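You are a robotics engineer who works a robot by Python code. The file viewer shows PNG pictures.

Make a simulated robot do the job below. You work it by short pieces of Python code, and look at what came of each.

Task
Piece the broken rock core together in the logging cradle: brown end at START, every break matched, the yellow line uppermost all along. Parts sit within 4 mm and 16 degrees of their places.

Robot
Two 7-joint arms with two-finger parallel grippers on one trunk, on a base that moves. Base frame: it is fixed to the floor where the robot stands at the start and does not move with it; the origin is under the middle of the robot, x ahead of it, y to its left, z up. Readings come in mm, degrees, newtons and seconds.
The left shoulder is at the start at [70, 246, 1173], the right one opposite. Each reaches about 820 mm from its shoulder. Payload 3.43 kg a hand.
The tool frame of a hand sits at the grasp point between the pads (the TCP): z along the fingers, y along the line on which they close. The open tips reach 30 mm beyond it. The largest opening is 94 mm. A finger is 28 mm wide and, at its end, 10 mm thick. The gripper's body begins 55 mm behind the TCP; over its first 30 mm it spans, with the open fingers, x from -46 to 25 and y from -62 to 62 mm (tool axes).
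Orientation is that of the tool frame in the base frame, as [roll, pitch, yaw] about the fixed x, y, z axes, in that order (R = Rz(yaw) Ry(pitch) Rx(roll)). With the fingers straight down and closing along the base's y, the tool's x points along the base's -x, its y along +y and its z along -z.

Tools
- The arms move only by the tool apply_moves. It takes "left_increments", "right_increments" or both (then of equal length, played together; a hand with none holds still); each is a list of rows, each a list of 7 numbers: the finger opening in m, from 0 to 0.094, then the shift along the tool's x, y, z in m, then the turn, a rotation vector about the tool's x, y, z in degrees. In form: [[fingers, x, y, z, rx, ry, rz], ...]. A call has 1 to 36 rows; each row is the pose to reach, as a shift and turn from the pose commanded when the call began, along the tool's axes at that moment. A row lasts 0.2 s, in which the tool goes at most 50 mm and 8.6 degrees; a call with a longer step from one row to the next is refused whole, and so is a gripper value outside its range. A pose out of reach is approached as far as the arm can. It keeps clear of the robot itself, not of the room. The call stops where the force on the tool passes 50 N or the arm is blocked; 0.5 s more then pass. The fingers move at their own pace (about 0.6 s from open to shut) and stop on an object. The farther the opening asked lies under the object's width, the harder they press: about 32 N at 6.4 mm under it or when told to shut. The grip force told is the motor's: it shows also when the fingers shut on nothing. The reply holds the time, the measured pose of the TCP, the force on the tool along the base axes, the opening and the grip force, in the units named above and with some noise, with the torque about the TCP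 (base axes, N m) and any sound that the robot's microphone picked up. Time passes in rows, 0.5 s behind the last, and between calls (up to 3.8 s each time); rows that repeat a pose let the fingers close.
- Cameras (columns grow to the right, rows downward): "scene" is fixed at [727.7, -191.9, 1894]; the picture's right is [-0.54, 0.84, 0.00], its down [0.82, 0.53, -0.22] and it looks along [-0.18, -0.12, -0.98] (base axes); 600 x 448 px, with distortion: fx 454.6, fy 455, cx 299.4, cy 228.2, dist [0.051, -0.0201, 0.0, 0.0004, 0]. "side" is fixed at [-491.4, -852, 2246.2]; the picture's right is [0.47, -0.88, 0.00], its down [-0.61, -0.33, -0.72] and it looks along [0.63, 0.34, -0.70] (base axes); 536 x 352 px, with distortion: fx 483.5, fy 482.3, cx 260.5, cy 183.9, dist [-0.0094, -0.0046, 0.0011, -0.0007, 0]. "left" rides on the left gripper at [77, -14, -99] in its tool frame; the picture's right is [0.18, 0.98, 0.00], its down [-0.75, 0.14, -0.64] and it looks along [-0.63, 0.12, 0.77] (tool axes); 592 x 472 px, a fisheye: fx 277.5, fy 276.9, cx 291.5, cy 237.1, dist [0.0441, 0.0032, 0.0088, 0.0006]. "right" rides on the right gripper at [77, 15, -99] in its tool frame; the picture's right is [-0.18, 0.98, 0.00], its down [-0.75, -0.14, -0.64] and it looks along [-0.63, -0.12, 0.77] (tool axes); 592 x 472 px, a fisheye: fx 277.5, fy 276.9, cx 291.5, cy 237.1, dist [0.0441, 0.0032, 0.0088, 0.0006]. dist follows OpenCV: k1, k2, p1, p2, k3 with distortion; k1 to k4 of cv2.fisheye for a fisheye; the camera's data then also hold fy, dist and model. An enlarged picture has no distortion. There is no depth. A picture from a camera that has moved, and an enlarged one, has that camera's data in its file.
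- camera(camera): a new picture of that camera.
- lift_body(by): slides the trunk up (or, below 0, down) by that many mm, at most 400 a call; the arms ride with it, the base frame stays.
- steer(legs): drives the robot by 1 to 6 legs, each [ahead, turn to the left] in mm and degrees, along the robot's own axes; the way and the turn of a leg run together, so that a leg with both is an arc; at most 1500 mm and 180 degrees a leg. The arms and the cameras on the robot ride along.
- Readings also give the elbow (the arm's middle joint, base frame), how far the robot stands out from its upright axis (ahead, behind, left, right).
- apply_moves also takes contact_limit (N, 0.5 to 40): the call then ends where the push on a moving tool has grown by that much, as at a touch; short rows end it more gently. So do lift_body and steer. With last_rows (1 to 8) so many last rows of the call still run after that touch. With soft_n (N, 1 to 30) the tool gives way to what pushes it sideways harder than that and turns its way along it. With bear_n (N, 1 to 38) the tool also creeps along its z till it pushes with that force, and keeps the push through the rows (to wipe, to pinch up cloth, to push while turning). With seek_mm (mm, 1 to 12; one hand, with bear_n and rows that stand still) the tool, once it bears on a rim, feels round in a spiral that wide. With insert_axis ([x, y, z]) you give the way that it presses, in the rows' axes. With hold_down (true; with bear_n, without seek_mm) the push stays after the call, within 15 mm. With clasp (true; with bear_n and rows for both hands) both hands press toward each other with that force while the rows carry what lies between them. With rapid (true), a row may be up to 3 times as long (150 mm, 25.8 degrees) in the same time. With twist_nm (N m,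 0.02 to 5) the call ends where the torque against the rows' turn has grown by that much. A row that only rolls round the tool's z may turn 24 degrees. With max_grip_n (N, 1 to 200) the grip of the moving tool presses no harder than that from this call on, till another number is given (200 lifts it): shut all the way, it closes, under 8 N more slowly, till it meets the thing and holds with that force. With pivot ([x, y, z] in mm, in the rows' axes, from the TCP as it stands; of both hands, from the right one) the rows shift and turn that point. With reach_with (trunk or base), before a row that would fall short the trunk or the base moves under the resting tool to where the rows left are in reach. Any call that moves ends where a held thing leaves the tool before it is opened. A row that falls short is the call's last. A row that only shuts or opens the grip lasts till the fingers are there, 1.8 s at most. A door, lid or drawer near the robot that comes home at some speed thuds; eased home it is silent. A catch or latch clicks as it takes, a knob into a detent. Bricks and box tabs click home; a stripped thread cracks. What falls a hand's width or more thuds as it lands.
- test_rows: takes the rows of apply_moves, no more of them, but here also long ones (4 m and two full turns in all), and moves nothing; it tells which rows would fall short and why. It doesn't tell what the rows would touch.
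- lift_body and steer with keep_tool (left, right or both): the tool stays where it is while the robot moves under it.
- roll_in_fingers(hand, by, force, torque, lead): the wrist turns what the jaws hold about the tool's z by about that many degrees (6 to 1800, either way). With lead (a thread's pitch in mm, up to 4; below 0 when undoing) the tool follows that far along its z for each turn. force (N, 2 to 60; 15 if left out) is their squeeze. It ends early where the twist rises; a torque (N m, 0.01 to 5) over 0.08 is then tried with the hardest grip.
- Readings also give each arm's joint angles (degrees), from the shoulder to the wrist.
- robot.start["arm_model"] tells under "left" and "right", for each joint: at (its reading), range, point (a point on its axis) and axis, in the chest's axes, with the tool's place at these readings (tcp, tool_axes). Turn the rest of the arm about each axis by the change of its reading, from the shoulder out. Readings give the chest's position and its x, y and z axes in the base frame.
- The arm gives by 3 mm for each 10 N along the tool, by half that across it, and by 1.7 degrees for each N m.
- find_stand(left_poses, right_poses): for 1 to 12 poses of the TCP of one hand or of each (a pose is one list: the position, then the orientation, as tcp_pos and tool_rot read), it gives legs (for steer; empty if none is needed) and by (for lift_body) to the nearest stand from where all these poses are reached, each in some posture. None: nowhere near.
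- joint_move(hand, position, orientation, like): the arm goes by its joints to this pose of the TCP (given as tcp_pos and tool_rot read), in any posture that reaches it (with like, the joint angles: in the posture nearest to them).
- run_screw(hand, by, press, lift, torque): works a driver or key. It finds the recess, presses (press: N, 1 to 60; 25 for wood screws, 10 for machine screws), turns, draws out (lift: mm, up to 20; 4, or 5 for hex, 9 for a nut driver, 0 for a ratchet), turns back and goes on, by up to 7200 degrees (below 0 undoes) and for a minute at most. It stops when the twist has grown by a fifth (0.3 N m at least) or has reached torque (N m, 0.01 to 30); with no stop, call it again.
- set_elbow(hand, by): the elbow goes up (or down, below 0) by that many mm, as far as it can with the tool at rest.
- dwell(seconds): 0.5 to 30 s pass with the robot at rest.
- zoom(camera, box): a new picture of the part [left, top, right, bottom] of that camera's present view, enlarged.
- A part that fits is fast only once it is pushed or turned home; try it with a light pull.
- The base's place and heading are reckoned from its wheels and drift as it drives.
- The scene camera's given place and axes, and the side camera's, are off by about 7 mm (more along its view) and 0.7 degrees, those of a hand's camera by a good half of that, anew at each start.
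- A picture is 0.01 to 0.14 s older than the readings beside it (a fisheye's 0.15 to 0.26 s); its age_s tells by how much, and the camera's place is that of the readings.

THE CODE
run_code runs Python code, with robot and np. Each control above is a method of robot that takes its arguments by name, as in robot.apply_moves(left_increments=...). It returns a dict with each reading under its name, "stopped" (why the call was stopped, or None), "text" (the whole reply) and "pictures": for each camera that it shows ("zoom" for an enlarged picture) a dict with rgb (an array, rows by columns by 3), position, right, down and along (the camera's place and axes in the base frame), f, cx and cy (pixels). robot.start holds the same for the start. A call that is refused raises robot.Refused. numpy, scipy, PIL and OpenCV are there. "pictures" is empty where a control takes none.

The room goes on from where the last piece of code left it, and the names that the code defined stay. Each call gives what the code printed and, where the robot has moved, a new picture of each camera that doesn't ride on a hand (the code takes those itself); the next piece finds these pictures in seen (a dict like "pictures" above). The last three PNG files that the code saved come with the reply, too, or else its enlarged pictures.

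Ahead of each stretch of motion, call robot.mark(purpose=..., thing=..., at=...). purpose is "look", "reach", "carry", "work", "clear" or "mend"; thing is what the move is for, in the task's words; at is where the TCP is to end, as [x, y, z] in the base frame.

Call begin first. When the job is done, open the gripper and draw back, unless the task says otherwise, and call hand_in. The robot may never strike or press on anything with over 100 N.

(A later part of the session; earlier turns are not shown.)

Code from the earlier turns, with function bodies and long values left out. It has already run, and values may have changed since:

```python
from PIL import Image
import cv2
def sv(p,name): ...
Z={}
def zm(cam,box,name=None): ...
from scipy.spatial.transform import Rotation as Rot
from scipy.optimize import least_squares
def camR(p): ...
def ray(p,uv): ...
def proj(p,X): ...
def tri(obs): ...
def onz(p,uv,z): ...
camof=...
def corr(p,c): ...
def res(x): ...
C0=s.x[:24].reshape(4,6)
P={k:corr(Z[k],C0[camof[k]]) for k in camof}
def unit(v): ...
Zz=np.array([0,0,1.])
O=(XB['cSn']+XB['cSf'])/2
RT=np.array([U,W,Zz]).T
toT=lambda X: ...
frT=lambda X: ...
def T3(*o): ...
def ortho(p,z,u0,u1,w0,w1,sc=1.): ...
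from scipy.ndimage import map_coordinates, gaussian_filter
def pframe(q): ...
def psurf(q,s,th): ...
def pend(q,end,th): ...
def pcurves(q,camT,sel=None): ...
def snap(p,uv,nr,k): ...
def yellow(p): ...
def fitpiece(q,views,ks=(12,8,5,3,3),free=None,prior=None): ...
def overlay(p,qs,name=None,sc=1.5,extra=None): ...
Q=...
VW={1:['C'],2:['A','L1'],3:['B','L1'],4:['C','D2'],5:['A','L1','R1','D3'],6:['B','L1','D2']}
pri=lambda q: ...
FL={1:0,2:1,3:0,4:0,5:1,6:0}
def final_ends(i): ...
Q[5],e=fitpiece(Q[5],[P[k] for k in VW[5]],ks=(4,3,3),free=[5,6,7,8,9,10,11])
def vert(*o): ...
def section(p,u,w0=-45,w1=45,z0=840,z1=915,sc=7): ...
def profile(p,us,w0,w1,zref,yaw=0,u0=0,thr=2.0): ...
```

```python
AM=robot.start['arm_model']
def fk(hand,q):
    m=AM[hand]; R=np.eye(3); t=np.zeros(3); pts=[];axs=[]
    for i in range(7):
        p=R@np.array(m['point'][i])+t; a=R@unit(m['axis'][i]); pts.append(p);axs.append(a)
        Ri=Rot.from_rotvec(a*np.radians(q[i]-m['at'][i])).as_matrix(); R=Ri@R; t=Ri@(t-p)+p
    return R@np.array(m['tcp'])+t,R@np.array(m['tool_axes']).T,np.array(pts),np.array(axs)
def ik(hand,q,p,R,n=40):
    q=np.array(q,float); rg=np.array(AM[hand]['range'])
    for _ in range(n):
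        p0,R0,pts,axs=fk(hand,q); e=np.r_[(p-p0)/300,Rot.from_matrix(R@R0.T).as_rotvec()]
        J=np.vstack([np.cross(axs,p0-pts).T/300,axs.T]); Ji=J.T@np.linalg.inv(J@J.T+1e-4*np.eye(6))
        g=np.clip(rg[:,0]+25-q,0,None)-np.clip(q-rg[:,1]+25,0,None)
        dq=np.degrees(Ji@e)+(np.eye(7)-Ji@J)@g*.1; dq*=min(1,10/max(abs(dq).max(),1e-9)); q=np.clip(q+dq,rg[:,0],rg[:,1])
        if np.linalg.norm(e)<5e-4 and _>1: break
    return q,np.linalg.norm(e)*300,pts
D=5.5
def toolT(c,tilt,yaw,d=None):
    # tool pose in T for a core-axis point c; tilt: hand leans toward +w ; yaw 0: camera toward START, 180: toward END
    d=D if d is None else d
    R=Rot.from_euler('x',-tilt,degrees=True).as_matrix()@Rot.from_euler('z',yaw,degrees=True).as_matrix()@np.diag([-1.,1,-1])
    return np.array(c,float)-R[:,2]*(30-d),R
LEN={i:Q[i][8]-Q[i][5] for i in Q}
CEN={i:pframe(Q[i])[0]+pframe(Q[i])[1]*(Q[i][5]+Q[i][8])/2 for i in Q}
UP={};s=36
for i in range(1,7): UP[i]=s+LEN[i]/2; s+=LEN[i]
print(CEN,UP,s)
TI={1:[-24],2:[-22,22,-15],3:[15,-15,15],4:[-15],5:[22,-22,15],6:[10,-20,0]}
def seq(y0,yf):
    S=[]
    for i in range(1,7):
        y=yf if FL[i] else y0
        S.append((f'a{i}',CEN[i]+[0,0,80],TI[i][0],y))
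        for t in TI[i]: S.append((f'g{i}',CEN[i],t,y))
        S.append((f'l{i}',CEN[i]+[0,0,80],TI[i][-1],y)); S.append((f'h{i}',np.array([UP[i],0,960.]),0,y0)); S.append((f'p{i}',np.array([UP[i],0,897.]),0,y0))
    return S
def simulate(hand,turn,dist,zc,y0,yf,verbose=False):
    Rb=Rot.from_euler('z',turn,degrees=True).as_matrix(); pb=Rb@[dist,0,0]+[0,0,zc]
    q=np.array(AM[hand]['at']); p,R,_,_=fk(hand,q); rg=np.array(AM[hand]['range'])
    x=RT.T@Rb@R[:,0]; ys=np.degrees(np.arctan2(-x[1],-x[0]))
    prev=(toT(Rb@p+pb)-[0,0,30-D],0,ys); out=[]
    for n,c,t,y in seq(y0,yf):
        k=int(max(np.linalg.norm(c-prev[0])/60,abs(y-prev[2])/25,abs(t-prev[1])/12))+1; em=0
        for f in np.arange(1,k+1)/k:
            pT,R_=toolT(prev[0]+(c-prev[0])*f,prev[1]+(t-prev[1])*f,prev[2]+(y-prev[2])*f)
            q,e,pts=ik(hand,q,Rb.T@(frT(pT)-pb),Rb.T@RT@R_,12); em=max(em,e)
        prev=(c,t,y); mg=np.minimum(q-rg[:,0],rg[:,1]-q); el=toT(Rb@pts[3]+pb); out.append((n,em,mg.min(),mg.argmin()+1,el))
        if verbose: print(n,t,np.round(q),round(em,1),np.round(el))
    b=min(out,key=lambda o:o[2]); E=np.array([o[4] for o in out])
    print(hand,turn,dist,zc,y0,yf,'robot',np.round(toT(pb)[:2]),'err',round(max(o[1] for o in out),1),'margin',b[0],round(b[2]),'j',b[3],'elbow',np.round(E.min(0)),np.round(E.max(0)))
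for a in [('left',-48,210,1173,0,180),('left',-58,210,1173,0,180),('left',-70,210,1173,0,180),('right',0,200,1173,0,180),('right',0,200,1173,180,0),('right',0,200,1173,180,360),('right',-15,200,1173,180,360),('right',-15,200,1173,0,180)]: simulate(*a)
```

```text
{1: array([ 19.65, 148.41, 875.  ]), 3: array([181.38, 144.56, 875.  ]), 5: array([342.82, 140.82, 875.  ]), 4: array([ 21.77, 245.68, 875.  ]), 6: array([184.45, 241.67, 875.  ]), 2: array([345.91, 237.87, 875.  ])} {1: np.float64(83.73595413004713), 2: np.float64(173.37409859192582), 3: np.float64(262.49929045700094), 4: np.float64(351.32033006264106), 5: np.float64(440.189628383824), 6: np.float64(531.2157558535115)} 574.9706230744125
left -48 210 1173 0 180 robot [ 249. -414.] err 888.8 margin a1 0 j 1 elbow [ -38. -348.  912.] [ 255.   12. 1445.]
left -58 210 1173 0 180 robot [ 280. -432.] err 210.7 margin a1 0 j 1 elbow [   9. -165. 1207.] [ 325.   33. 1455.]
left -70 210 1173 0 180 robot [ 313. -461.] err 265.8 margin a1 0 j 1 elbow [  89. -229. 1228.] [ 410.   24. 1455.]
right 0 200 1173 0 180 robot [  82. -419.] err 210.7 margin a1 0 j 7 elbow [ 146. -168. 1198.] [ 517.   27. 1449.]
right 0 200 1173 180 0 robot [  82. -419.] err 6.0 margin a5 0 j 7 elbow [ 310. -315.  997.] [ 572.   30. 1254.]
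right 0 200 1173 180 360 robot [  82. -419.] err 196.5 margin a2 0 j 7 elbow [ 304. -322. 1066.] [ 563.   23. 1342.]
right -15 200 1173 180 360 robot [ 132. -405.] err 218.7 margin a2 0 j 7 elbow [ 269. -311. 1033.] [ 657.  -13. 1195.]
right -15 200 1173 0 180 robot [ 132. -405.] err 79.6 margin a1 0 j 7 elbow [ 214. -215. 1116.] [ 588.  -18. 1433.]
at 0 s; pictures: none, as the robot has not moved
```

```python
def sp1(a,u,v):
    up=u-np.outer(u@a,a); vp=v-np.outer(v@a,a); return np.arctan2(np.cross(up,vp)@a,(up*vp).sum(1))
def geuler(Rm,a1,a2,a3):
    n=len(Rm); v=Rm@a3; u=np.tile(a3,(n,1)); c=a1@a2
    al=(c*(u@a2)-v@a1)/(c*c-1); be=(c*(v@a1)-u@a2)/(c*c-1); cr=np.cross(a1,a2); g2=(1-al**2-be**2-2*al*be*c)/(cr@cr)
    out=[]
    for sg in (1,-1):
        z=np.outer(al,a1)+np.outer(be,a2)+np.outer(sg*np.sqrt(np.maximum(g2,0)),cr)
        t2=sp1(a2,u,z); t1=sp1(a1,z,v)
        R12=(Rot.from_rotvec(np.outer(t1,a1))*Rot.from_rotvec(np.outer(t2,a2))).as_matrix(); R3=R12.transpose(0,2,1)@Rm
        x=unit(np.cross(a3,[.3,.5,.1])); t3=sp1(a3,np.tile(x,(n,1)),R3@x)
        o=np.degrees(np.stack([t1,t2,t3],1)); o[g2<0]=np.nan; out.append(o)
    return out
TAB={}
for h in AM:
    js=np.arange(15,150,1.); d=[]
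    for j in js:
        q=np.array(AM[h]['at']);q[3]=j; pts=fk(h,q)[2]; d.append(np.linalg.norm(pts[5]-pts[1]))
    TAB[h]=(np.array(d)[::-1],js[::-1])
print(TAB['left'][0][[0,-1]])
PH=np.radians(np.arange(0,181,7.5))
def aik(h,p,R):
    m=AM[h]; A=[unit(a) for a in m['axis']]; at=np.array(m['at']); S=np.array(m['point'][1]); rg=np.array(m['range'])
    v=p-R[:,2]*190-S; d=np.linalg.norm(v)
    if d>TAB[h][0][-1]: return None
    q=at.copy(); q[3]=np.interp(d,*TAB[h]); pts=fk(h,q)[2]
    a0=unit(pts[5]-S); e0=pts[3]-S; b0=unit(e0-a0*(e0@a0)); F0=np.array([a0,b0,np.cross(a0,b0)]).T
    a=v/d; dn=unit(-Zz+a*a[2]); ot=np.cross(a,dn)*(1 if h=='left' else -1)
    b=np.outer(np.cos(PH),dn)+np.outer(np.sin(PH),ot); F=np.stack([np.tile(a,(len(b),1)),b,np.cross(a,b)],2); Rs=F@F0.T
    R4=Rot.from_rotvec(A[3]*np.radians(q[3]-at[3])).as_matrix(); Rw=(Rs@R4).transpose(0,2,1)@R@np.array(m['tool_axes'])
    best=np.full(len(b),-999.); bq=np.zeros((len(b),7))
    for s_ in geuler(Rs,*A[:3]):
        for w_ in geuler(Rw,*A[4:]):
            qq=np.c_[s_,np.full(len(b),q[3]-at[3]),w_]+at; qq=(qq+180)%360-180
            mg=np.minimum(qq-rg[:,0],rg[:,1]-qq).min(1); mg[np.isnan(mg)|(qq[:,5]>0)]=-999
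            k=mg>best; best[k]=mg[k]; bq[k]=qq[k]
    return best,bq,Rs@e0+S
def evalstand(h,turn,dist,zc,y0,yf,turn2=0,verbose=False):
    pb=Rot.from_euler('z',turn,degrees=True).apply([dist,0,0])+[0,0,zc]; Rb=Rot.from_euler('z',turn+turn2,degrees=True).as_matrix(); o=[]
    for n,c,t,y in seq(y0,yf):
        pT,R_=toolT(c,t,y); r=aik(h,Rb.T@(frT(pT)-pb),Rb.T@RT@R_)
        if r is None: o.append((-999,n));continue
        i=r[0].argmax(); o.append((round(r[0][i]),n))
        if verbose:
            ok=np.degrees(PH[r[0]>5]); print(n,t,np.round(r[1][i]),round(r[0][i]),'swivel',(ok.min().round(),ok.max().round()) if len(ok) else None,np.round(toT(Rb@r[2][i]+pb)))
    print(h,turn,dist,turn2,zc,y0,np.round(toT(pb)[:2]),sorted(o)[:4])
for zc in (1173,1260):
  for y0 in (0,180):
    for a in [('left',-48,210),('left',-58,210),('left',-70,210),('right',0,200),('right',-15,170),('right',-25,200)]: evalstand(*a,zc,y0,y0+180)
```

```text
[228.18 626.46]
left -48 210 0 1173 0 [ 249. -414.] [(-999, 'g2'), (-1, 'h1'), (0, 'p1'), (4, 'h2')]
left -58 210 0 1173 0 [ 280. -432.] [(-4, 'h1'), (-3, 'h2'), (-2, 'p1'), (-1, 'p2')]
left -70 210 0 1173 0 [ 313. -461.] [(-4, 'h2'), (-2, 'h3'), (-2, 'p2'), (-1, 'p3')]
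right 0 200 0 1173 0 [  82. -419.] [(1, 'h3'), (3, 'h4'), (3, 'p3'), (5, 'p4')]
right -15 170 0 1173 0 [ 136. -435.] [(-999, 'a4'), (-999, 'a6'), (-999, 'g2'), (-999, 'g4')]
right -25 200 0 1173 0 [ 167. -404.] [(-999, 'a4'), (-999, 'a6'), (-999, 'g2'), (-999, 'g4')]
left -48 210 0 1173 180 [ 249. -414.] [(-999, 'g2'), (-1, 'h1'), (0, 'p1'), (4, 'h2')]
left -58 210 0 1173 180 [ 280. -432.] [(-4, 'h1'), (-3, 'h2'), (-2, 'p1'), (-1, 'p2')]
left -70 210 0 1173 180 [ 313. -461.] [(-4, 'h2'), (-2, 'h3'), (-2, 'p2'), (-1, 'p3')]
right 0 200 0 1173 180 [  82. -419.] [(1, 'h3'), (3, 'h4'), (3, 'p3'), (5, 'p4')]
right -15 170 0 1173 180 [ 136. -435.] [(-999, 'a4'), (-999, 'a6'), (-999, 'g2'), (-999, 'g4')]
right -25 200 0 1173 180 [ 167. -404.] [(-999, 'a4'), (-999, 'a6'), (-999, 'g2'), (-999, 'g4')]
left -48 210 0 1260 0 [ 249. -414.] [(-999, 'g2'), (2, 'h1'), (7, 'g2'), (7, 'h2')]
left -58 210 0 1260 0 [ 280. -432.] [(-1, 'h1'), (0, 'h2'), (5, 'p1'), (6, 'p2')]
left -70 210 0 1260 0 [ 313. -461.] [(-1, 'h2'), (1, 'h3'), (4, 'h1'), (5, 'p2')]
right 0 200 0 1260 0 [  82. -419.] [(4, 'h3'), (6, 'h4'), (8, 'h2'), (10, 'p3')]
right -15 170 0 1260 0 [ 136. -435.] [(-999, 'a4'), (-999, 'a6'), (-999, 'g2'), (-999, 'g4')]
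right -25 200 0 1260 0 [ 167. -404.] [(-999, 'a4'), (-999, 'a6'), (-999, 'g2'), (-999, 'g4')]
left -48 210 0 1260 180 [ 249. -414.] [(-999, 'g2'), (2, 'h1'), (7, 'h2'), (7, 'p1')]
left -58 210 0 1260 180 [ 280. -432.] [(-1, 'h1'), (0, 'h2'), (1, 'g6'), (5, 'p1')]
left -70 210 0 1260 180 [ 313. -461.] [(-1, 'h2'), (1, 'h3'), (4, 'h1'), (5, 'p2')]
right 0 200 0 1260 180 [  82. -419.] [(4, 'h3'), (6, 'h4'), (8, 'h2'), (10, 'p3')]
right -15 170 0 1260 180 [ 136. -435.] [(-999, 'a4'), (-999, 'a6'), (-999, 'g2'), (-999, 'g4')]
right -25 200 0 1260 180 [ 167. -404.] [(-999, 'a4'), (-999, 'a6'), (-999, 'g2'), (-999, 'g4')]
at 0 s; pictures: none, as the robot has not moved
```

```python
evalstand('right',0,185,1240,180,0,verbose=True)
evalstand('left',-50,230,1240,0,180,verbose=True)
def poses(lst):
    o=[]
    for n,c,t,y in lst:
        pT,R_=toolT(c,t,y); o.append(list(map(float,frT(pT)))+list(map(float,Rot.from_matrix(RT@R_).as_euler('xyz',degrees=True))))
    return o
for y0 in (0,180):
    S=seq(y0,y0+180); L=[s for s in S if s[0] in('g1','g4','p1','p3','p6','h3','h4')]+[s for s in S if s[0]=='g2'][:2]+[s for s in S if s[0]=='g6'][:1]
    for h in ('left','right'):
        print(h,y0,robot.find_stand(**{h+'_poses':poses(L)})['text'])
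```

```text
)) [ 368.   -7. 1156.]
g2 -15 [123.  26. -16.  90.  12. -18.  80.] 47 swivel (np.float64(90.0), np.float64(180.0)) [ 321.   -9. 1357.]
l2 -15 [136.  22. -21.  95.  11. -26.  85.] 34 swivel (np.float64(90.0), np.float64(180.0)) [ 317.  -40. 1412.]
h2 0 [  34.   69.  136.  134.  -69. -118.   29.] 10 swivel (np.float64(75.0), np.float64(180.0)) [ 495.  -91. 1149.]
p2 0 [  28.   67.  131.  129.  -83. -108.   22.] 15 swivel (np.float64(75.0), np.float64(180.0)) [ 493. -100. 1130.]
a3 15 [  89.   57.   79.   88.  -45. -106.   -4.] 56 swivel (np.float64(60.0), np.float64(180.0)) [ 427.  -18. 1231.]
g3 15 [ 77.  54.  83.  82. -54. -97. -11.] 62 swivel (np.float64(60.0), np.float64(180.0)) [ 414.  -16. 1192.]
g3 -15 [ 62.  66.  96. 110. -98. -84.   7.] 34 swivel (np.float64(68.0), np.float64(180.0)) [ 470.  -56. 1174.]
g3 15 [ 77.  54.  83.  82. -54. -97. -11.] 62 swivel (np.float64(60.0), np.float64(180.0)) [ 414.  -16. 1192.]
l3 15 [  89.   57.   79.   88.  -45. -106.   -4.] 56 swivel (np.float64(60.0), np.float64(180.0)) [ 427.  -18. 1231.]
h3 0 [ 163.  123.   12.  138.  -65. -138.   20.] 6 swivel (np.float64(60.0), np.float64(180.0)) [ 521. -195. 1084.]
p3 0 [ 160.  133.    7.  134.  -84. -132.    8.] 10 swivel (np.float64(45.0), np.float64(180.0)) [ 499. -229. 1046.]
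a4 -15 [ 82.  32.  89.  72. -81. -91.   3.] 55 swivel (np.float64(45.0), np.float64(180.0)) [ 305.   15. 1205.]
g4 -15 [ 75.  29.  88.  66. -89. -82.  -1.] 52 swivel (np.float64(45.0), np.float64(180.0)) [ 291.    9. 1168.]
l4 -15 [ 82.  32.  89.  72. -81. -91.   3.] 55 swivel (np.float64(45.0), np.float64(180.0)) [ 305.   15. 1205.]
h4 0 [ 149.  137.   35.  137.  -61. -150.    7.] 7 swivel (np.float64(53.0), np.float64(180.0)) [ 512. -270. 1055.]
p4 0 [ 141.  135.   30.  132.  -84. -124.  -11.] 12 swivel (np.float64(53.0), np.float64(180.0)) [ 525. -285. 1072.]
a5 22 [129.  23. -18.  84.  18. -75. 106.] 41 swivel (np.float64(98.0), np.float64(180.0)) [ 316.  -22. 1384.]
g5 22 [117.  32.  -7.  78.   7. -68. 109.] 53 swivel (np.float64(82.0), np.float64(180.0)) [ 340.   -0. 1326.]
g5 -22 [ 138.   37.  -18.  117. -145.  -15. -136.] 19 swivel (np.float64(53.0), np.float64(165.0)) [ 390.  -45. 1389.]
g5 15 [121.  26. -15.  86.  12. -55. 100.] 49 swivel (np.float64(82.0), np.float64(180.0)) [ 319.   -5. 1350.]
l5 15 [134.  22. -20.  91.  15. -63. 102.] 36 swivel (np.float64(90.0), np.float64(180.0)) [ 316.  -35. 1404.]
h5 0 [ -38.   37. -129.  130.  -61. -149.  -11.] 14 swivel (np.float64(53.0), np.float64(180.0)) [ 511. -307. 1057.]
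p5 0 [ 113.  128.   52.  126.  -82. -101.  -32.] 18 swivel (np.float64(38.0), np.float64(180.0)) [ 565. -308. 1160.]
a6 10 [  92.   44.   72.   62.  -43. -101.  -21.] 60 swivel (np.float64(53.0), np.float64(180.0)) [ 367.    7. 1241.]
g6 10 [  72.   41.   94.   55.  -59. -102.  -23.] 53 swivel (np.float64(53.0), np.float64(180.0)) [ 354.    1. 1170.]
g6 -20 [ 76.  58.  82.  91. -98. -71.  -5.] 53 swivel (np.float64(68.0), np.float64(180.0)) [ 433.  -26. 1193.]
g6 0 [ 84.  48.  73.  70. -63. -81. -22.] 68 swivel (np.float64(60.0), np.float64(180.0)) [ 384.   -0. 1210.]
l6 0 [ 96.  51.  69.  76. -56. -90. -17.] 68 swivel (np.float64(60.0), np.float64(180.0)) [ 398.   -4. 1251.]
h6 0 [ 64. 128.  92. 119. -63. -78. -56.] 19 swivel (np.float64(53.0), np.float64(180.0)) [ 568. -306. 1308.]
p6 0 [ 46. 121.  93. 115. -68. -57. -61.] 26 swivel (np.float64(30.0), np.float64(180.0)) [ 564. -254. 1328.]
right 0 185 0 1240 180 [  88. -433.] [(6, 'h3'), (7, 'h4'), (10, 'h2'), (10, 'p3')]
a1 -24 [ 141.  134.   37.  133. -103. -104.  -20.] 11 swivel (np.float64(0.0), np.float64(180.0)) [-165. -210. 1079.]
g1 -24 [ 131.  125.   29.  126. -118.  -80.  -21.] 18 swivel (np.float64(0.0), np.float64(158.0)) [-186. -200. 1118.]
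l1 -24 [ 141.  134.   37.  133. -103. -104.  -20.] 11 swivel (np.float64(0.0), np.float64(180.0)) [-165. -210. 1079.]
h1 0 [ 150.  144.   26.  148.  -52. -167.   35.] -4 swivel None [-125. -220. 1030.]
p1 0 [ 141.  140.   21.  143.  -88. -130.    5.] 1 swivel None [-147. -238. 1054.]
a2 -22 [  81.   43.   88.   93.  -91.  -94. -160.] 12 swivel (np.float64(45.0), np.float64(180.0)) [  28.   60. 1202.]
g2 -22 [  98.   31.   51.   87.  -89.  -63. -160.] 12 swivel (np.float64(68.0), np.float64(158.0)) [  79.   67. 1257.]
g2 -15 [116.  -6.   3.  82. -14. -27. 149.] 17 swivel (np.float64(172.0), np.float64(180.0)) [ 228.    4. 1341.]
l2 -15 [128.  -5.   4.  87.  -8. -34. 146.] 18 swivel (np.float64(45.0), np.float64(180.0)) [ 213.  -19. 1396.]
h2 0 [  62.   86.  103.  144.  -73. -100.   27.] 0 swivel None [-155.  -50. 1222.]
p2 0 [ 165.  137.   -6.  139.  -85. -139.   27.] 5 swivel None [-109. -160. 1026.]
a3 15 [  74.   68.   96.  101.  -49. -110.    5.] 43 swivel (np.float64(75.0), np.float64(180.0)) [ -92.   10. 1207.]
g3 15 [ 75.  64.  84.  96. -57. -94.  -5.] 48 swivel (np.float64(68.0), np.float64(180.0)) [ -77.   19. 1197.]
g3 -15 [  52.   74.  104.  120. -102.  -85.   14.] 24 swivel (np.float64(75.0), np.float64(180.0)) [-121.  -20. 1178.]
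g3 15 [ 75.  64.  84.  96. -57. -94.  -5.] 48 swivel (np.float64(68.0), np.float64(180.0)) [ -77.   19. 1197.]
l3 15 [  74.   68.   96.  101.  -49. -110.    5.] 43 swivel (np.float64(75.0), np.float64(180.0)) [ -92.   10. 1207.]
h3 0 [  31.   52.  137.  135.  -65. -138.   54.] 9 swivel (np.float64(60.0), np.float64(180.0)) [ -60.  -20. 1085.]
p3 0 [  25.   52.  132.  130.  -83. -124.   41.] 14 swivel (np.float64(53.0), np.float64(180.0)) [ -69.  -37. 1071.]
a4 -15 [ 71.  92.  96. 106. -82. -79. -23.] 38 swivel (np.float64(82.0), np.float64(180.0)) [-172.  -74. 1237.]
g4 -15 [ 83.  87.  72. 100. -90. -64. -24.] 44 swivel (np.float64(105.0), np.float64(180.0)) [-159.  -54. 1225.]
l4 -15 [ 71.  92.  96. 106. -82. -79. -23.] 38 swivel (np.float64(82.0), np.float64(180.0)) [-172.  -74. 1237.]
h4 0 [  49.   38.  120.  121.  -66. -136.   60.] 23 swivel (np.float64(53.0), np.float64(180.0)) [  27.   20. 1089.]
p4 0 [  43.   38.  116.  117.  -81. -124.   48.] 27 swivel (np.float64(30.0), np.float64(180.0)) [  18.    6. 1072.]
a5 22 [121.   7.  13.  77.  17. -76. 144.] 28 swivel (np.float64(53.0), np.float64(180.0)) [ 172.   22. 1364.]
g5 22 [109.   6.  13.  71.  14. -69. 141.] 29 swivel (np.float64(45.0), np.float64(180.0)) [ 186.   37. 1307.]
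g5 -22 [ 115.   17.   30.  106.  -91.  -50. -138.] 34 swivel (np.float64(38.0), np.float64(180.0)) [ 136.   44. 1338.]
g5 15 [113.   5.  13.  78.   6. -58. 142.] 28 swivel (np.float64(45.0), np.float64(180.0)) [ 185.   31. 1329.]
l5 15 [125.   7.  14.  84.   9. -65. 145.] 27 swivel (np.float64(45.0), np.float64(180.0)) [ 169.   12. 1383.]
h5 0 [  71.   25.   99.  104.  -68. -117.   53.] 40 swivel (np.float64(45.0), np.float64(172.0)) [ 109.   52. 1154.]
p5 0 [  59.   24.  102.  101.  -80. -115.   48.] 43 swivel (np.float64(22.0), np.float64(165.0)) [ 106.   32. 1104.]
a6 10 [ 97.  56.  67.  79. -45. -98. -13.] 65 swivel (np.float64(60.0), np.float64(180.0)) [ -39.   43. 1252.]
g6 10 [ 84.  53.  73.  73. -53. -89. -19.] 71 swivel (np.float64(60.0), np.float64(180.0)) [ -24.   47. 1211.]
g6 -20 [  58.   67.  101.  103. -103.  -80.    3.] 41 swivel (np.float64(75.0), np.float64(180.0)) [ -92.    2. 1170.]
g6 0 [ 76.  59.  84.  85. -71. -85. -11.] 59 swivel (np.float64(68.0), np.float64(180.0)) [ -55.   32. 1197.]
l6 0 [ 90.  63.  79.  90. -62. -94.  -7.] 54 swivel (np.float64(68.0), np.float64(180.0)) [ -67.   29. 1235.]
h6 0 [  79.    8.   92.   82.  -66. -108.   45.] 31 swivel (np.float64(30.0), np.float64(158.0)) [ 198.   36. 1187.]
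p6 0 [  74.    7.   88.   78.  -74. -100.   40.] 30 swivel (np.float64(15.0), np.float64(150.0)) [ 200.   28. 1161.]
left -50 230 0 1240 0 [ 264. -399.] [(-999, 'g2'), (-4, 'h1'), (0, 'h2'), (1, 'p1')]
left 0 legs: [[0.0, -68.2], [403.9, 0.0], [0.0, 38.2]]
by: -200.0
right 0 legs: [[0.0, -18.4], [237.2, 0.0], [0.0, 48.4]]
by: -300.0
left 180 legs: [[0.0, -68.2], [403.9, 0.0], [0.0, 38.2]]
by: -200.0
right 180 legs: [[0.0, -18.4], [237.2, 0.0], [0.0, 48.4]]
by: -300.0
at 0 s; pictures: scene, side
```

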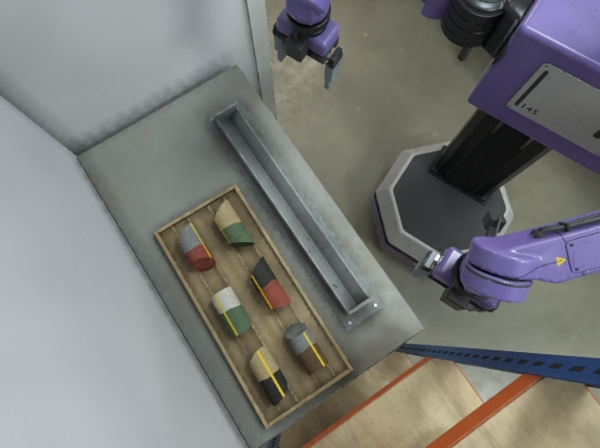

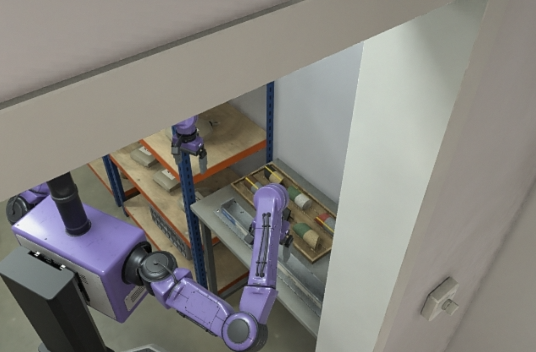

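```python
def RofE(e): return Rot.from_euler('xyz',e,degrees=True).as_matrix()
def row(p0,R0,p,R,op): return [float(op)/1000]+list(map(float,R0.T@(p-p0)/1000))+list(map(float,Rot.from_matrix(R0.T@R).as_rotvec(degrees=True)))
st=robot.start
p0=np.array(st['right_tcp_pos']);R0=RofE(st['right_tool_rot'])
TI={1:[-24],2:[-22,8,-24],3:[15,-15,15],4:[-15],5:[22,-22,15],6:[10,-20,0]}
YP={1:180,2:360,3:180,4:180,5:0,6:180}
def pseq(i):
    S=[(CEN[i]+[0,0,70],TI[i][0],180)]+[(CEN[i],t,180) for t in TI[i]]+[(CEN[i]+[0,0,70],TI[i][-1],180)]
    h=np.array([UP[i],0,955.])
    if FL[i]: S.append(((S[-1][0]+h)/2,0,(180+YP[i])/2))
    S+=[(h,0,YP[i]),(h-[0,0,58],0,YP[i]),(h,0,YP[i])]
    if FL[i]: S.append((h+[0,70,0],0,(180+YP[i])/2))
    return S
for dist in (160,):
  for grp in ([1,2],[3,4],[4,5],[6]):
    rows=[]
    for i in grp:
        for c,t,y in pseq(i):
            pT,R_=toolT(c,t,y); rows.append(row(p0,R0,frT(pT)-[dist,0,0],RT@R_,70))
    try: print(dist,grp,len(rows),robot.test_rows(right_increments=rows)['text'])
    except robot.Refused as e: print('ref',e)
print('obj left',onz(P['pl'],(552,125),0),onz(P['pl'],(575,172),0))
print('upright foot',onz(P['pl'],(310,80),0),onz(P['pr'],(415,105),0),toT(onz(P['pl'],(310,80),0)))
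for k,uv in [('pl',(363,290)),('pl',(385,200)),('sc',(595,359)),('sc',(595,385))]:
    o,d=ray(P[k],uv);print(k,o[:2],np.degrees(np.arctan2(d[1],d[0])))
```

```text
160 [1, 2] 16 right hand would fall short: row 1, 2, 3 (row 1: the arm would meet the other arm; short by 17.0 mm and 3.0 degrees; another posture of the arm reaches the last pose; with reach_with the robot looks for a place from which the rows are in reach)
160 [3, 4] 14 every row is in reach
160 [4, 5] 16 every row is in reach
160 [6] 8 every row is in reach
obj left [ 385.93 1435.61    0.  ] [ 565.5  1891.79    0.  ]
upright foot [597.53  64.11   0.  ] [585.93  69.62   0.  ] [-131.22  -77.27    0.  ]
pl [443.16 -46.31] 29.175751132493986
pl [443.16 -46.31] 43.8788742383735
sc [ 728.54 -192.34] 119.05020840584024
sc [ 728.54 -192.34] 114.2251537414507
at 0 s; pictures: scene, side
```

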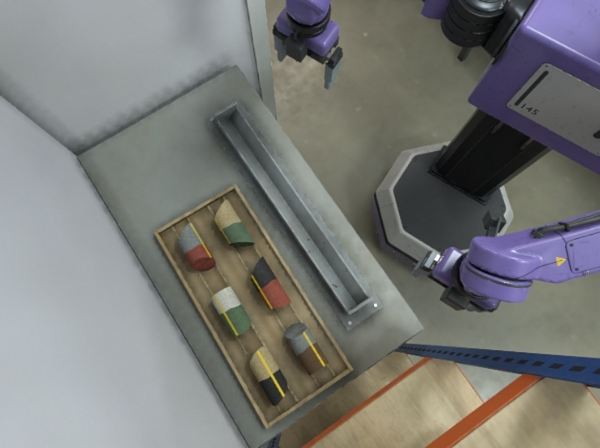

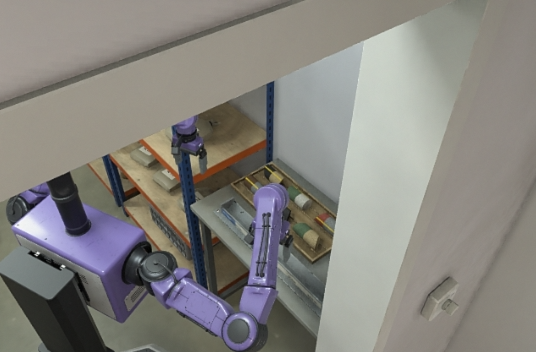

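```python
def bez(Ps,t):
    Ps=[np.array(p,float) for p in Ps]
    while len(Ps)>1: Ps=[a*(1-t)+b*t for a,b in zip(Ps[:-1],Ps[1:])]
    return Ps[0]
ease=lambda t:0.5*t+0.5*(3*t*t-2*t**3)
pL=np.array(st['left_tcp_pos']);RL=RofE(st['left_tool_rot'])
rows=[row(pL,RL,bez([pL,[390,20,1139],[400,250,1139],[330,400,1139]],ease(t)),RL,94) for t in np.arange(1,16)/15]
t=robot.test_rows(left_increments=rows)['text'];print(t)
if 'every row' in t:
    robot.mark(purpose='clear',thing='logging cradle (idle arm out of the way)',at=[330,400,1139])
    r=robot.apply_moves(left_increments=rows);print(r['text'])
print(robot.camera(camera='right').keys())
```

```text
every row is in reach
t: 3.8
left_tcp_pos: [329.1, 400.1, 1138.2]
left_tool_rot: [-180.0, 0.1, -179.9]
left_contact_force: [-0.5, -0.1, -0.2]
left_ft_torque: [-0.02, 0.01, 0.02]
left_opening: 94.1
left_finger_force: 0.2
left_joint angles: [137.1, 97.0, 74.7, 125.9, 0.6, -164.9, 108.8]
left_elbow: [71.3, 537.9, 1160.9]
right_tcp_pos: [309.0, -454.7, 1151.5]
right_tool_rot: [180.0, 0.1, -179.9]
right_contact_force: [0.0, 0.1, -0.3]
right_ft_torque: [0.03, -0.01, -0.01]
right_opening: 94.0
right_finger_force: 0.1
right_joint angles: [94.9, 104.3, 116.8, 121.6, -2.9, -159.9, 91.5]
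right_elbow: [20.4, -533.3, 1180.2]
left joints allow a turn about the tool's z of: [280.0, -70.0]
trunk travel left (down, up): [-753.0, 87.0]
robot x, y, heading: [1.1, 1.2, -0.2]
stands out: [385.0, 272.0, 603.0, 598.0]
chest position: [0.9, -0.0, 1172.8]
chest axes: [[1.0, 0.0, -0.0003], [0.0, 1.0, 0.0001], [0.0003, -0.0001, 1.0]]
dict_keys(['stopped', 'text', 'taken', 'pictures'])
at 4 s; pictures: scene, side
```

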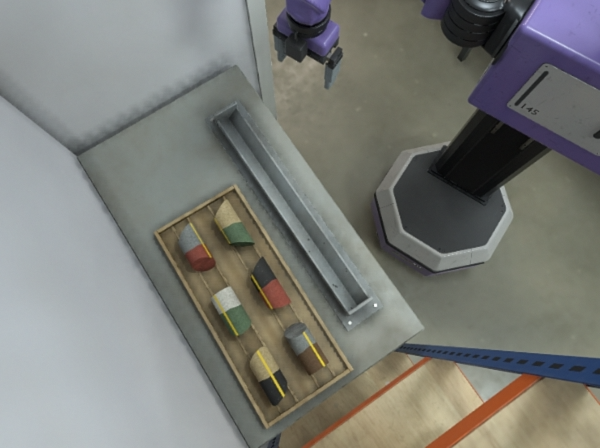

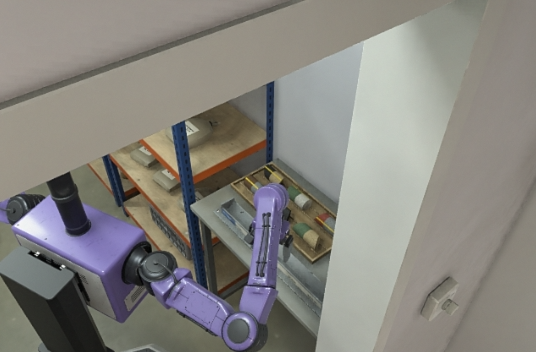

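```python
rows=[]
for i in (1,2):
    for c,t,y in pseq(i):
        pT,R_=toolT(c,t,y); rows.append(row(p0,R0,frT(pT)-[160,0,0],RT@R_,70))
t=robot.test_rows(right_increments=rows)['text'];print(t)
if 'every row' in t:
    robot.mark(purpose='reach',thing='rock core pieces',at=[469,-455,1151])
    r=robot.steer(legs=[[160,0]]);print(r['text'])
    H={}
    H['h0']=robot.camera(camera='right')['pictures']['right'];H['h0']['r']=r
    Image.fromarray(cv2.resize(np.asarray(H['h0']['rgb']).astype(np.uint8),None,fx=2,fy=2,interpolation=cv2.INTER_CUBIC)).save('a.png')
    for k in range(3):
        p=robot.camera(camera='right')['pictures']['right'];print(p['position'],p['along'].tolist())
```

```text
every row is in reach
t: 5.4
left_tcp_pos: [487.5, 400.5, 1139.6]
left_tool_rot: [180.0, 0.2, 179.9]
left_contact_force: [-0.1, -0.4, 0.3]
left_ft_torque: [0.0, -0.04, 0.0]
left_opening: 94.1
left_finger_force: 0.1
left_joint angles: [136.3, 97.0, 75.5, 125.8, 0.7, -165.0, 108.8]
left_elbow: [231.6, 537.5, 1160.7]
right_tcp_pos: [464.0, -453.9, 1152.4]
right_tool_rot: [-180.0, 0.3, 180.0]
right_contact_force: [0.2, -0.5, -0.1]
right_ft_torque: [0.02, -0.06, 0.0]
right_opening: 94.0
right_finger_force: 0.1
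right_joint angles: [94.8, 104.3, 116.8, 121.6, -2.9, -159.9, 91.5]
right_elbow: [181.9, -533.5, 1183.2]
trunk travel left (down, up): [-753.0, 87.0]
robot x, y, heading: [160.3, -0.8, 0.1]
stands out: [381.0, 272.0, 603.0, 598.0]
chest position: [157.3, 0.3, 1171.6]
chest axes: [[1.0, -0.0014, 0.0028], [0.0014, 1.0, 0.0], [-0.0028, 0.0, 1.0]]
[ 387.7 -440.8 1252.2] [0.6352, -0.1205, -0.7629]
[ 387.7 -440.8 1252.2] [0.6352, -0.1205, -0.7629]
[ 387.7 -440.8 1252.2] [0.6352, -0.1205, -0.7629]
at 5 s; pictures: scene, side, a.png
```

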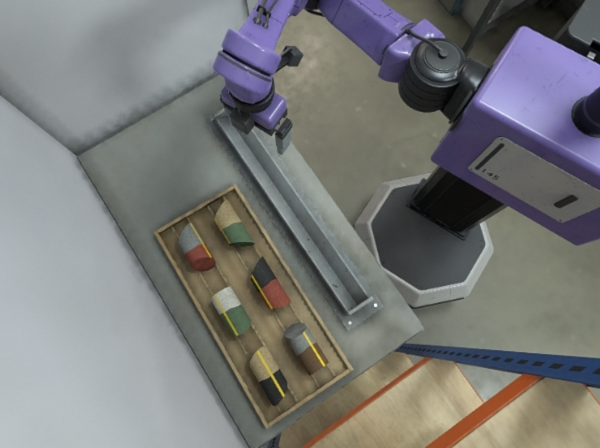

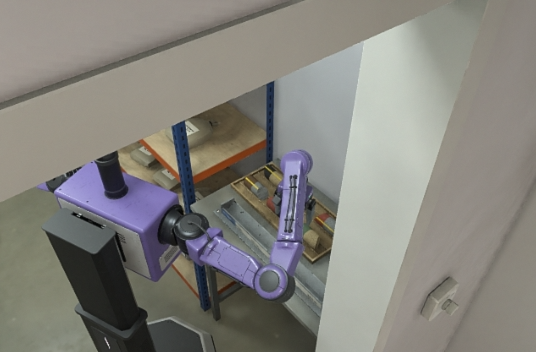

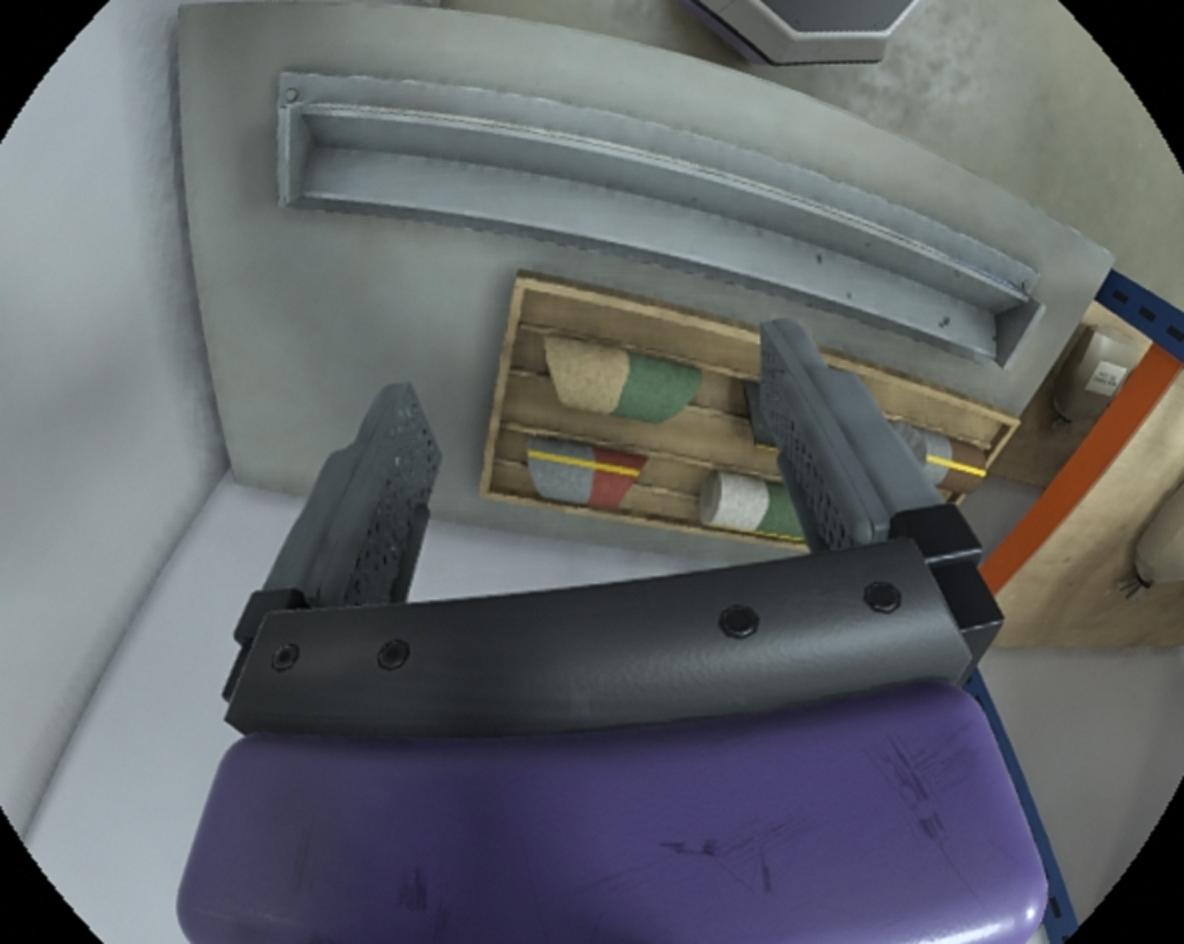

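```python
last=r
def cur(): return np.array(last['right_tcp_pos']),RofE(last['right_tool_rot'])
MAP={'R':RT.copy(),'t':O.copy()}   # table frame -> frame of the readings
def toolB(c,t,y,d=None):
    p,R=toolT(c,t,y,d); return MAP['R']@p+MAP['t'],MAP['R']@R
def curT(d=None):
    d=D if d is None else d
    p,R=cur(); p=MAP['R'].T@(p-MAP['t']); R=MAP['R'].T@R
    e=Rot.from_matrix(R@np.diag([-1.,1,-1])).as_euler('XYZ',degrees=True)
    return p+R[:,2]*(30-d),-e[0],e[2]%360,e[1]
def show():
    r=last;c,t,y,pi=curT()
    print('t',r['t'],'stop',r['stopped'],'| c',c,'tilt %.1f yaw %.1f pitch %.1f'%(t,y,pi),'| F(T)',np.array(r['right_contact_force'])@RT,'M',np.array(r['right_ft_torque'])@RT,'open',r['right_opening'],'grip',r['right_finger_force'],'\n  q',r['right_joint angles'],'elbow',np.round(toT(r['right_elbow'])),'chest',r['chest position'],[l for l in r['text'].split('\n') if 'sound' in l or 'heard' in l or 'short' in l])
def mkrows(path):
    p0,R0=cur(); return [row(p0,R0,*toolB(c,t,y),op) for c,t,y,op in path]
def go(path,test=True,**kw):
    global last
    rows=mkrows(path)
    if test:
        t=robot.test_rows(right_increments=rows)['text']
        if 'every row' not in t: raise RuntimeError(t)
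    last=robot.apply_moves(right_increments=rows,**kw); show(); return last
def mark(purpose,thing,c,t,y): robot.mark(purpose=purpose,thing=thing,at=[round(float(v),1) for v in toolB(c,t,y)[0]])
def sample(f,vmax=38,wmax=7.5,first=True,lastslow=True):
    # f(s)->(c,tilt,yaw,open); even steps with soft start and end
    ss=np.linspace(0,1,301); Ps=[toolT(*f(s)[:3]) for s in ss]
    cost=np.r_[0,np.cumsum([max(np.linalg.norm(b[0]-a[0])/vmax,np.degrees(Rot.from_matrix(a[1].T@b[1]).magnitude())/wmax)+1e-9 for a,b in zip(Ps[:-1],Ps[1:])])]
    a=[.4,.75] if first else []; b=[.75,.4] if lastslow else []
    w=np.array(a+[1.]*int(max(0,np.ceil(cost[-1]-sum(a)-sum(b))))+b)
    return [f(s) for s in np.interp(np.cumsum(w)/w.sum()*cost[-1],cost,ss)]
sm=lambda s,a=0,b=1:(lambda t:3*t*t-2*t**3)(float(np.clip((s-a)/(b-a),0,1)))
lin=lambda s,a=0,b=1:float(np.clip((s-a)/(b-a),0,1))
back=lambda t:np.array([0,np.sin(np.radians(t)),np.cos(np.radians(t))])
NAME={1:'brown-grey core piece',2:'grey-red core piece',3:'red-black core piece',4:'black-tan core piece',5:'tan-green core piece',6:'green-white core piece'}
TILES=[[30,0,220,170],[205,0,385,170],[370,0,560,170],[30,150,220,320],[205,150,385,320],[370,140,560,310]]
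def grab(name,show_=True):
    p=robot.camera(camera='right')['pictures']['right']; p['r']=last; p['tiles']=[zm('right',b) for b in TILES]; H[name]=p
    if show_: Image.fromarray(cv2.resize(np.asarray(p['rgb']).astype(np.uint8)[:380],None,fx=2,fy=2,interpolation=cv2.INTER_CUBIC)).save('a.png')
    return p
grab('h0',False)
c0,t0,y0,_=curT();print(c0,t0,y0)
YT=180-1.32
c1=CEN[1]+back(-24)*70
mark('reach',NAME[1],CEN[1],-24,YT)
go(sample(lambda s:(bez([c0,c1+back(-24)*110+[40,0,0],c1],s),-24*s,y0+(YT-y0)*lin(s,0,.92),94-28*lin(s,.1,.5))))
grab('h1');
```

```text
[ 398.06    0.14 1127.9 ] -0.2766354036467684 112.76219488194653
t 8.9 stop None | c [ 19.84 124.02 938.28] tilt -23.8 yaw 178.5 pitch -0.1 | F(T) [-0.54 -0.01 -0.7 ] M [ 0.02 -0.03 -0.02] open 66.1 grip 0.0 
  q [71.1, 37.6, 105.8, 103.1, -88.6, -116.3, 33.1] elbow [ 350.  -17. 1101.] chest [160.4, -0.6, 1173.8] []
at 9 s; pictures: scene, side, a.png
```

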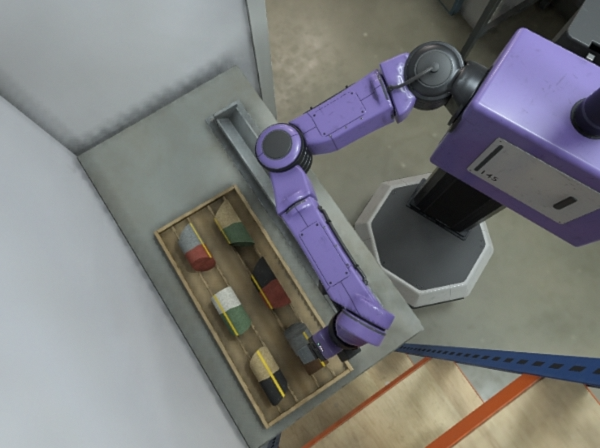

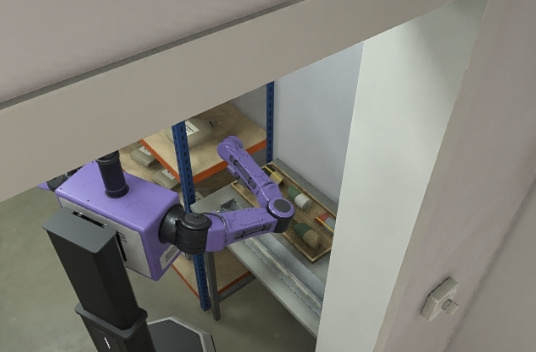

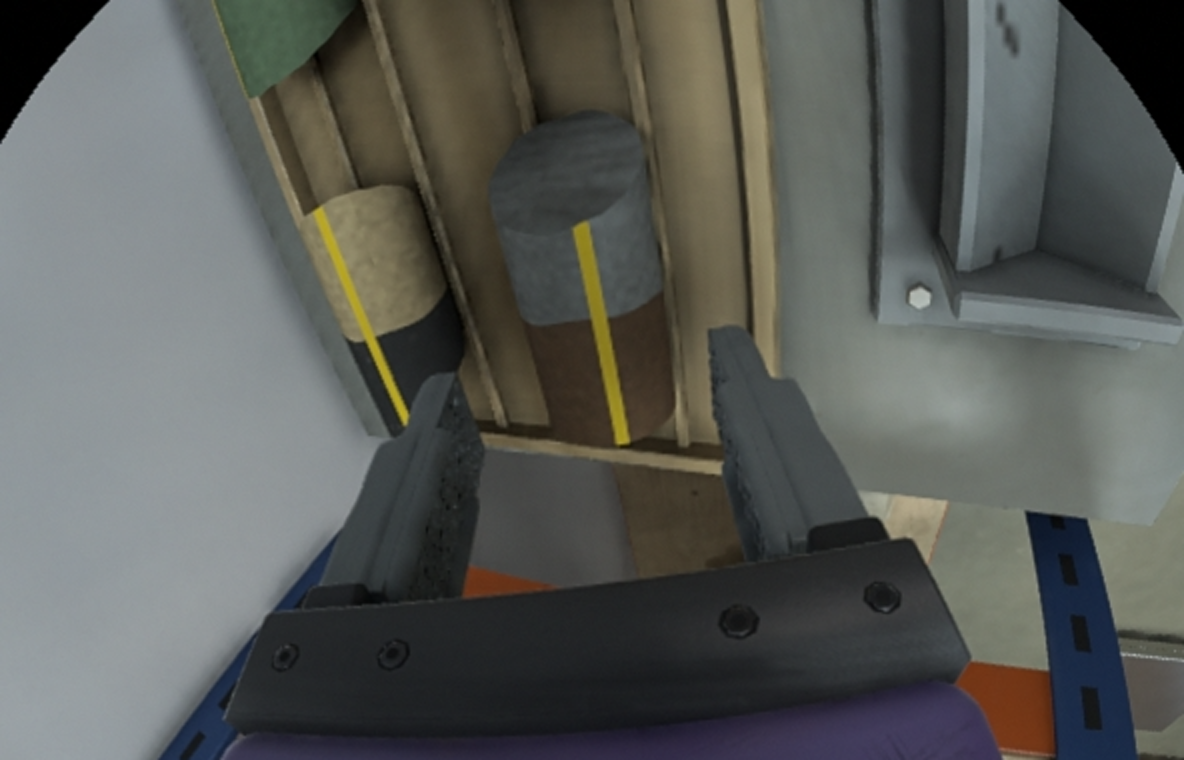

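```python
def hitbox(o,d,lo,hi):
    with np.errstate(divide='ignore',invalid='ignore'):
        t1=(np.array(lo)-o)/d;t2=(np.array(hi)-o)/d
    a=np.minimum(t1,t2).max(1);b=np.maximum(t1,t2).min(1); return (a<b)&(b>0)&(a<1)
def handmask(p,XB_,cam=None):
    r=p['r'];R=RofE(r['right_tool_rot']);o=np.array([77.,15,-99]);cam=p['position'] if cam is None else cam
    d=(XB_-cam)@R;h=r['right_opening']/2;m=hitbox(o,d,[-50,-66,-140],[29,66,-52])
    for lo,hi in [([-17,h-2,-55],[17,h+12,33]),([-20,h-2,-55],[20,h+21,9])]:
        m|=hitbox(o,d,lo,hi)|hitbox(o,d,[lo[0],-hi[1],lo[2]],[hi[0],-lo[1],hi[2]])
    return ~m
def occl(q,camT,X):
    c,e,n,z=pframe(q); d=camT-X; L=np.linalg.norm(d,axis=1); d/=L[:,None]; ts=np.arange(4,220,3.)
    Y=X[:,None]+ts[None,:,None]*d[:,None]-c; s=Y@e;a=Y@n;b=Y@z
    return ((np.hypot(a,b)<q[4]+1)&(s>q[5]+q[6]*a+q[7]*b-1)&(s<q[8]+q[9]*a+q[10]*b+1)).any(1)
CW=0.6;CZ=886.7;VZ=861.0
def cradle_pts(umin=40):
    us=np.arange(umin,582,6.);X=[];X2=[]
    for w,z in [(CW-26,CZ),(CW,VZ),(CW+26,CZ)]:
        X.append(np.c_[us,us*0+w,us*0+z]);X2.append(X[-1]+[1,0,0])
    return np.vstack(X),np.vstack(X2)
def modelpts(p,cam,qs,others=()):
    cT=toT(cam);X=[];X2=[];idx=[]
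    for i,q in qs.items():
        a,b,_=pcurves(q,cT);r=np.radians(q[11]);v=unit((cT-q[:3])*[0,1,1])
        if v[1]*np.sin(r)+v[2]*np.cos(r)>.5:
            for dr in(-.092,.092):
                s=np.linspace(pend(q,0,r)+3,pend(q,1,r)-3,12);tt=np.full(12,r+dr);a=np.vstack([a,psurf(q,s,tt)]);b=np.vstack([b,psurf(q,s+1,tt)])
        X.append(a);X2.append(b);idx+=[i]*len(a)
    a,b=cradle_pts();X.append(a);X2.append(b);idx+=[0]*len(a)
    X=np.vstack(X);X2=np.vstack(X2);idx=np.array(idx);m=handmask(p,frT(X),cam)
    for i,q in qs.items(): m&=~(occl(q,cT,X)&(idx!=i))
    for q in others: m&=~occl(q,cT,X)
    return X[m],X2[m],idx[m]
def locate(p,qs,c0=None,ks=(30,18,10,6,4,3),others=(),draw='b.png'):
    c=np.zeros(6) if c0 is None else np.array(c0,float);ci=c.copy()
    for k in ks:
        pc=corr(p,c);X,X2,idx=modelpts(p,pc['position'],qs,others);f=proj(pc,frT(X));Dt=[]
        for tl,bx in zip(p['tiles'],TILES):
            m=(f[:,0]>bx[0]+7)&(f[:,0]<bx[2]-7)&(f[:,1]>bx[1]+3)&(f[:,1]<bx[3]-10)&(np.hypot(f[:,0]-291.5,f[:,1]-237)<320)
            if m.sum()<2: continue
            tc=corr(tl,c);uv=proj(tc,frT(X[m]));t=proj(tc,frT(X2[m]))-uv;t/=np.linalg.norm(t,axis=1)[:,None];nr=np.c_[-t[:,1],t[:,0]]
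            tg,ok=snap(tl,uv,nr,k);Dt.append((tl,frT(X[m])[ok],tg[ok],nr[ok]))
        def rr(c): return np.concatenate([((proj(corr(tl,c),Xb)-tg)*nr).sum(1) for tl,Xb,tg,nr in Dt if len(Xb)]+[(c-ci)/[8,8,8,.5,.5,.5]])
        s=least_squares(rr,c,loss='cauchy',f_scale=max(1,k/4));c=s.x
    p['c']=c;pc=corr(p,c)
    print('n',len(s.fun),'med',np.median(abs(s.fun)).round(2),'c',c,'shift T',(pc['position']-p['position'])@RT,'rot T',RT.T@camR(p)@c[3:])
    if draw:
        im=cv2.resize(np.asarray(p['rgb']).astype(np.uint8)[:330],None,fx=2.5,fy=2.5,interpolation=cv2.INTER_CUBIC)
        for u in proj(pc,frT(X)): cv2.circle(im,(int(round((u[0]+.5)*2.5-.5)),int(round((u[1]+.5)*2.5-.5))),1,(255,0,255),-1)
        Image.fromarray(im).save(draw)
    return c
locate(H['h0'],Q,ks=(18,10,6,4,3),draw='a.png');locate(H['h1'],Q);
Z['F1']=zm('right',[180,170,270,250]);Z['F2']=zm('right',[330,150,420,230])
Image.fromarray(np.clip(np.hstack([Z['F1']['rgb'],Z['F2']['rgb']]).astype(float)*1.5,0,255).astype(np.uint8)).save('c.png')
```

```text
n 536 med 0.43 c [-0.23 -2.91  9.08 -0.43  0.05  0.03] shift T [-0.53  3.62 -8.8 ] rot T [0.41 0.15 0.  ]
n 273 med 0.43 c [ 0.55  0.91  3.56 -0.09 -0.01  0.09] shift T [-3.03  0.95 -1.94] rot T [-0.03  0.12 -0.03]
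at 9 s; pictures: a.png, b.png, c.png
```

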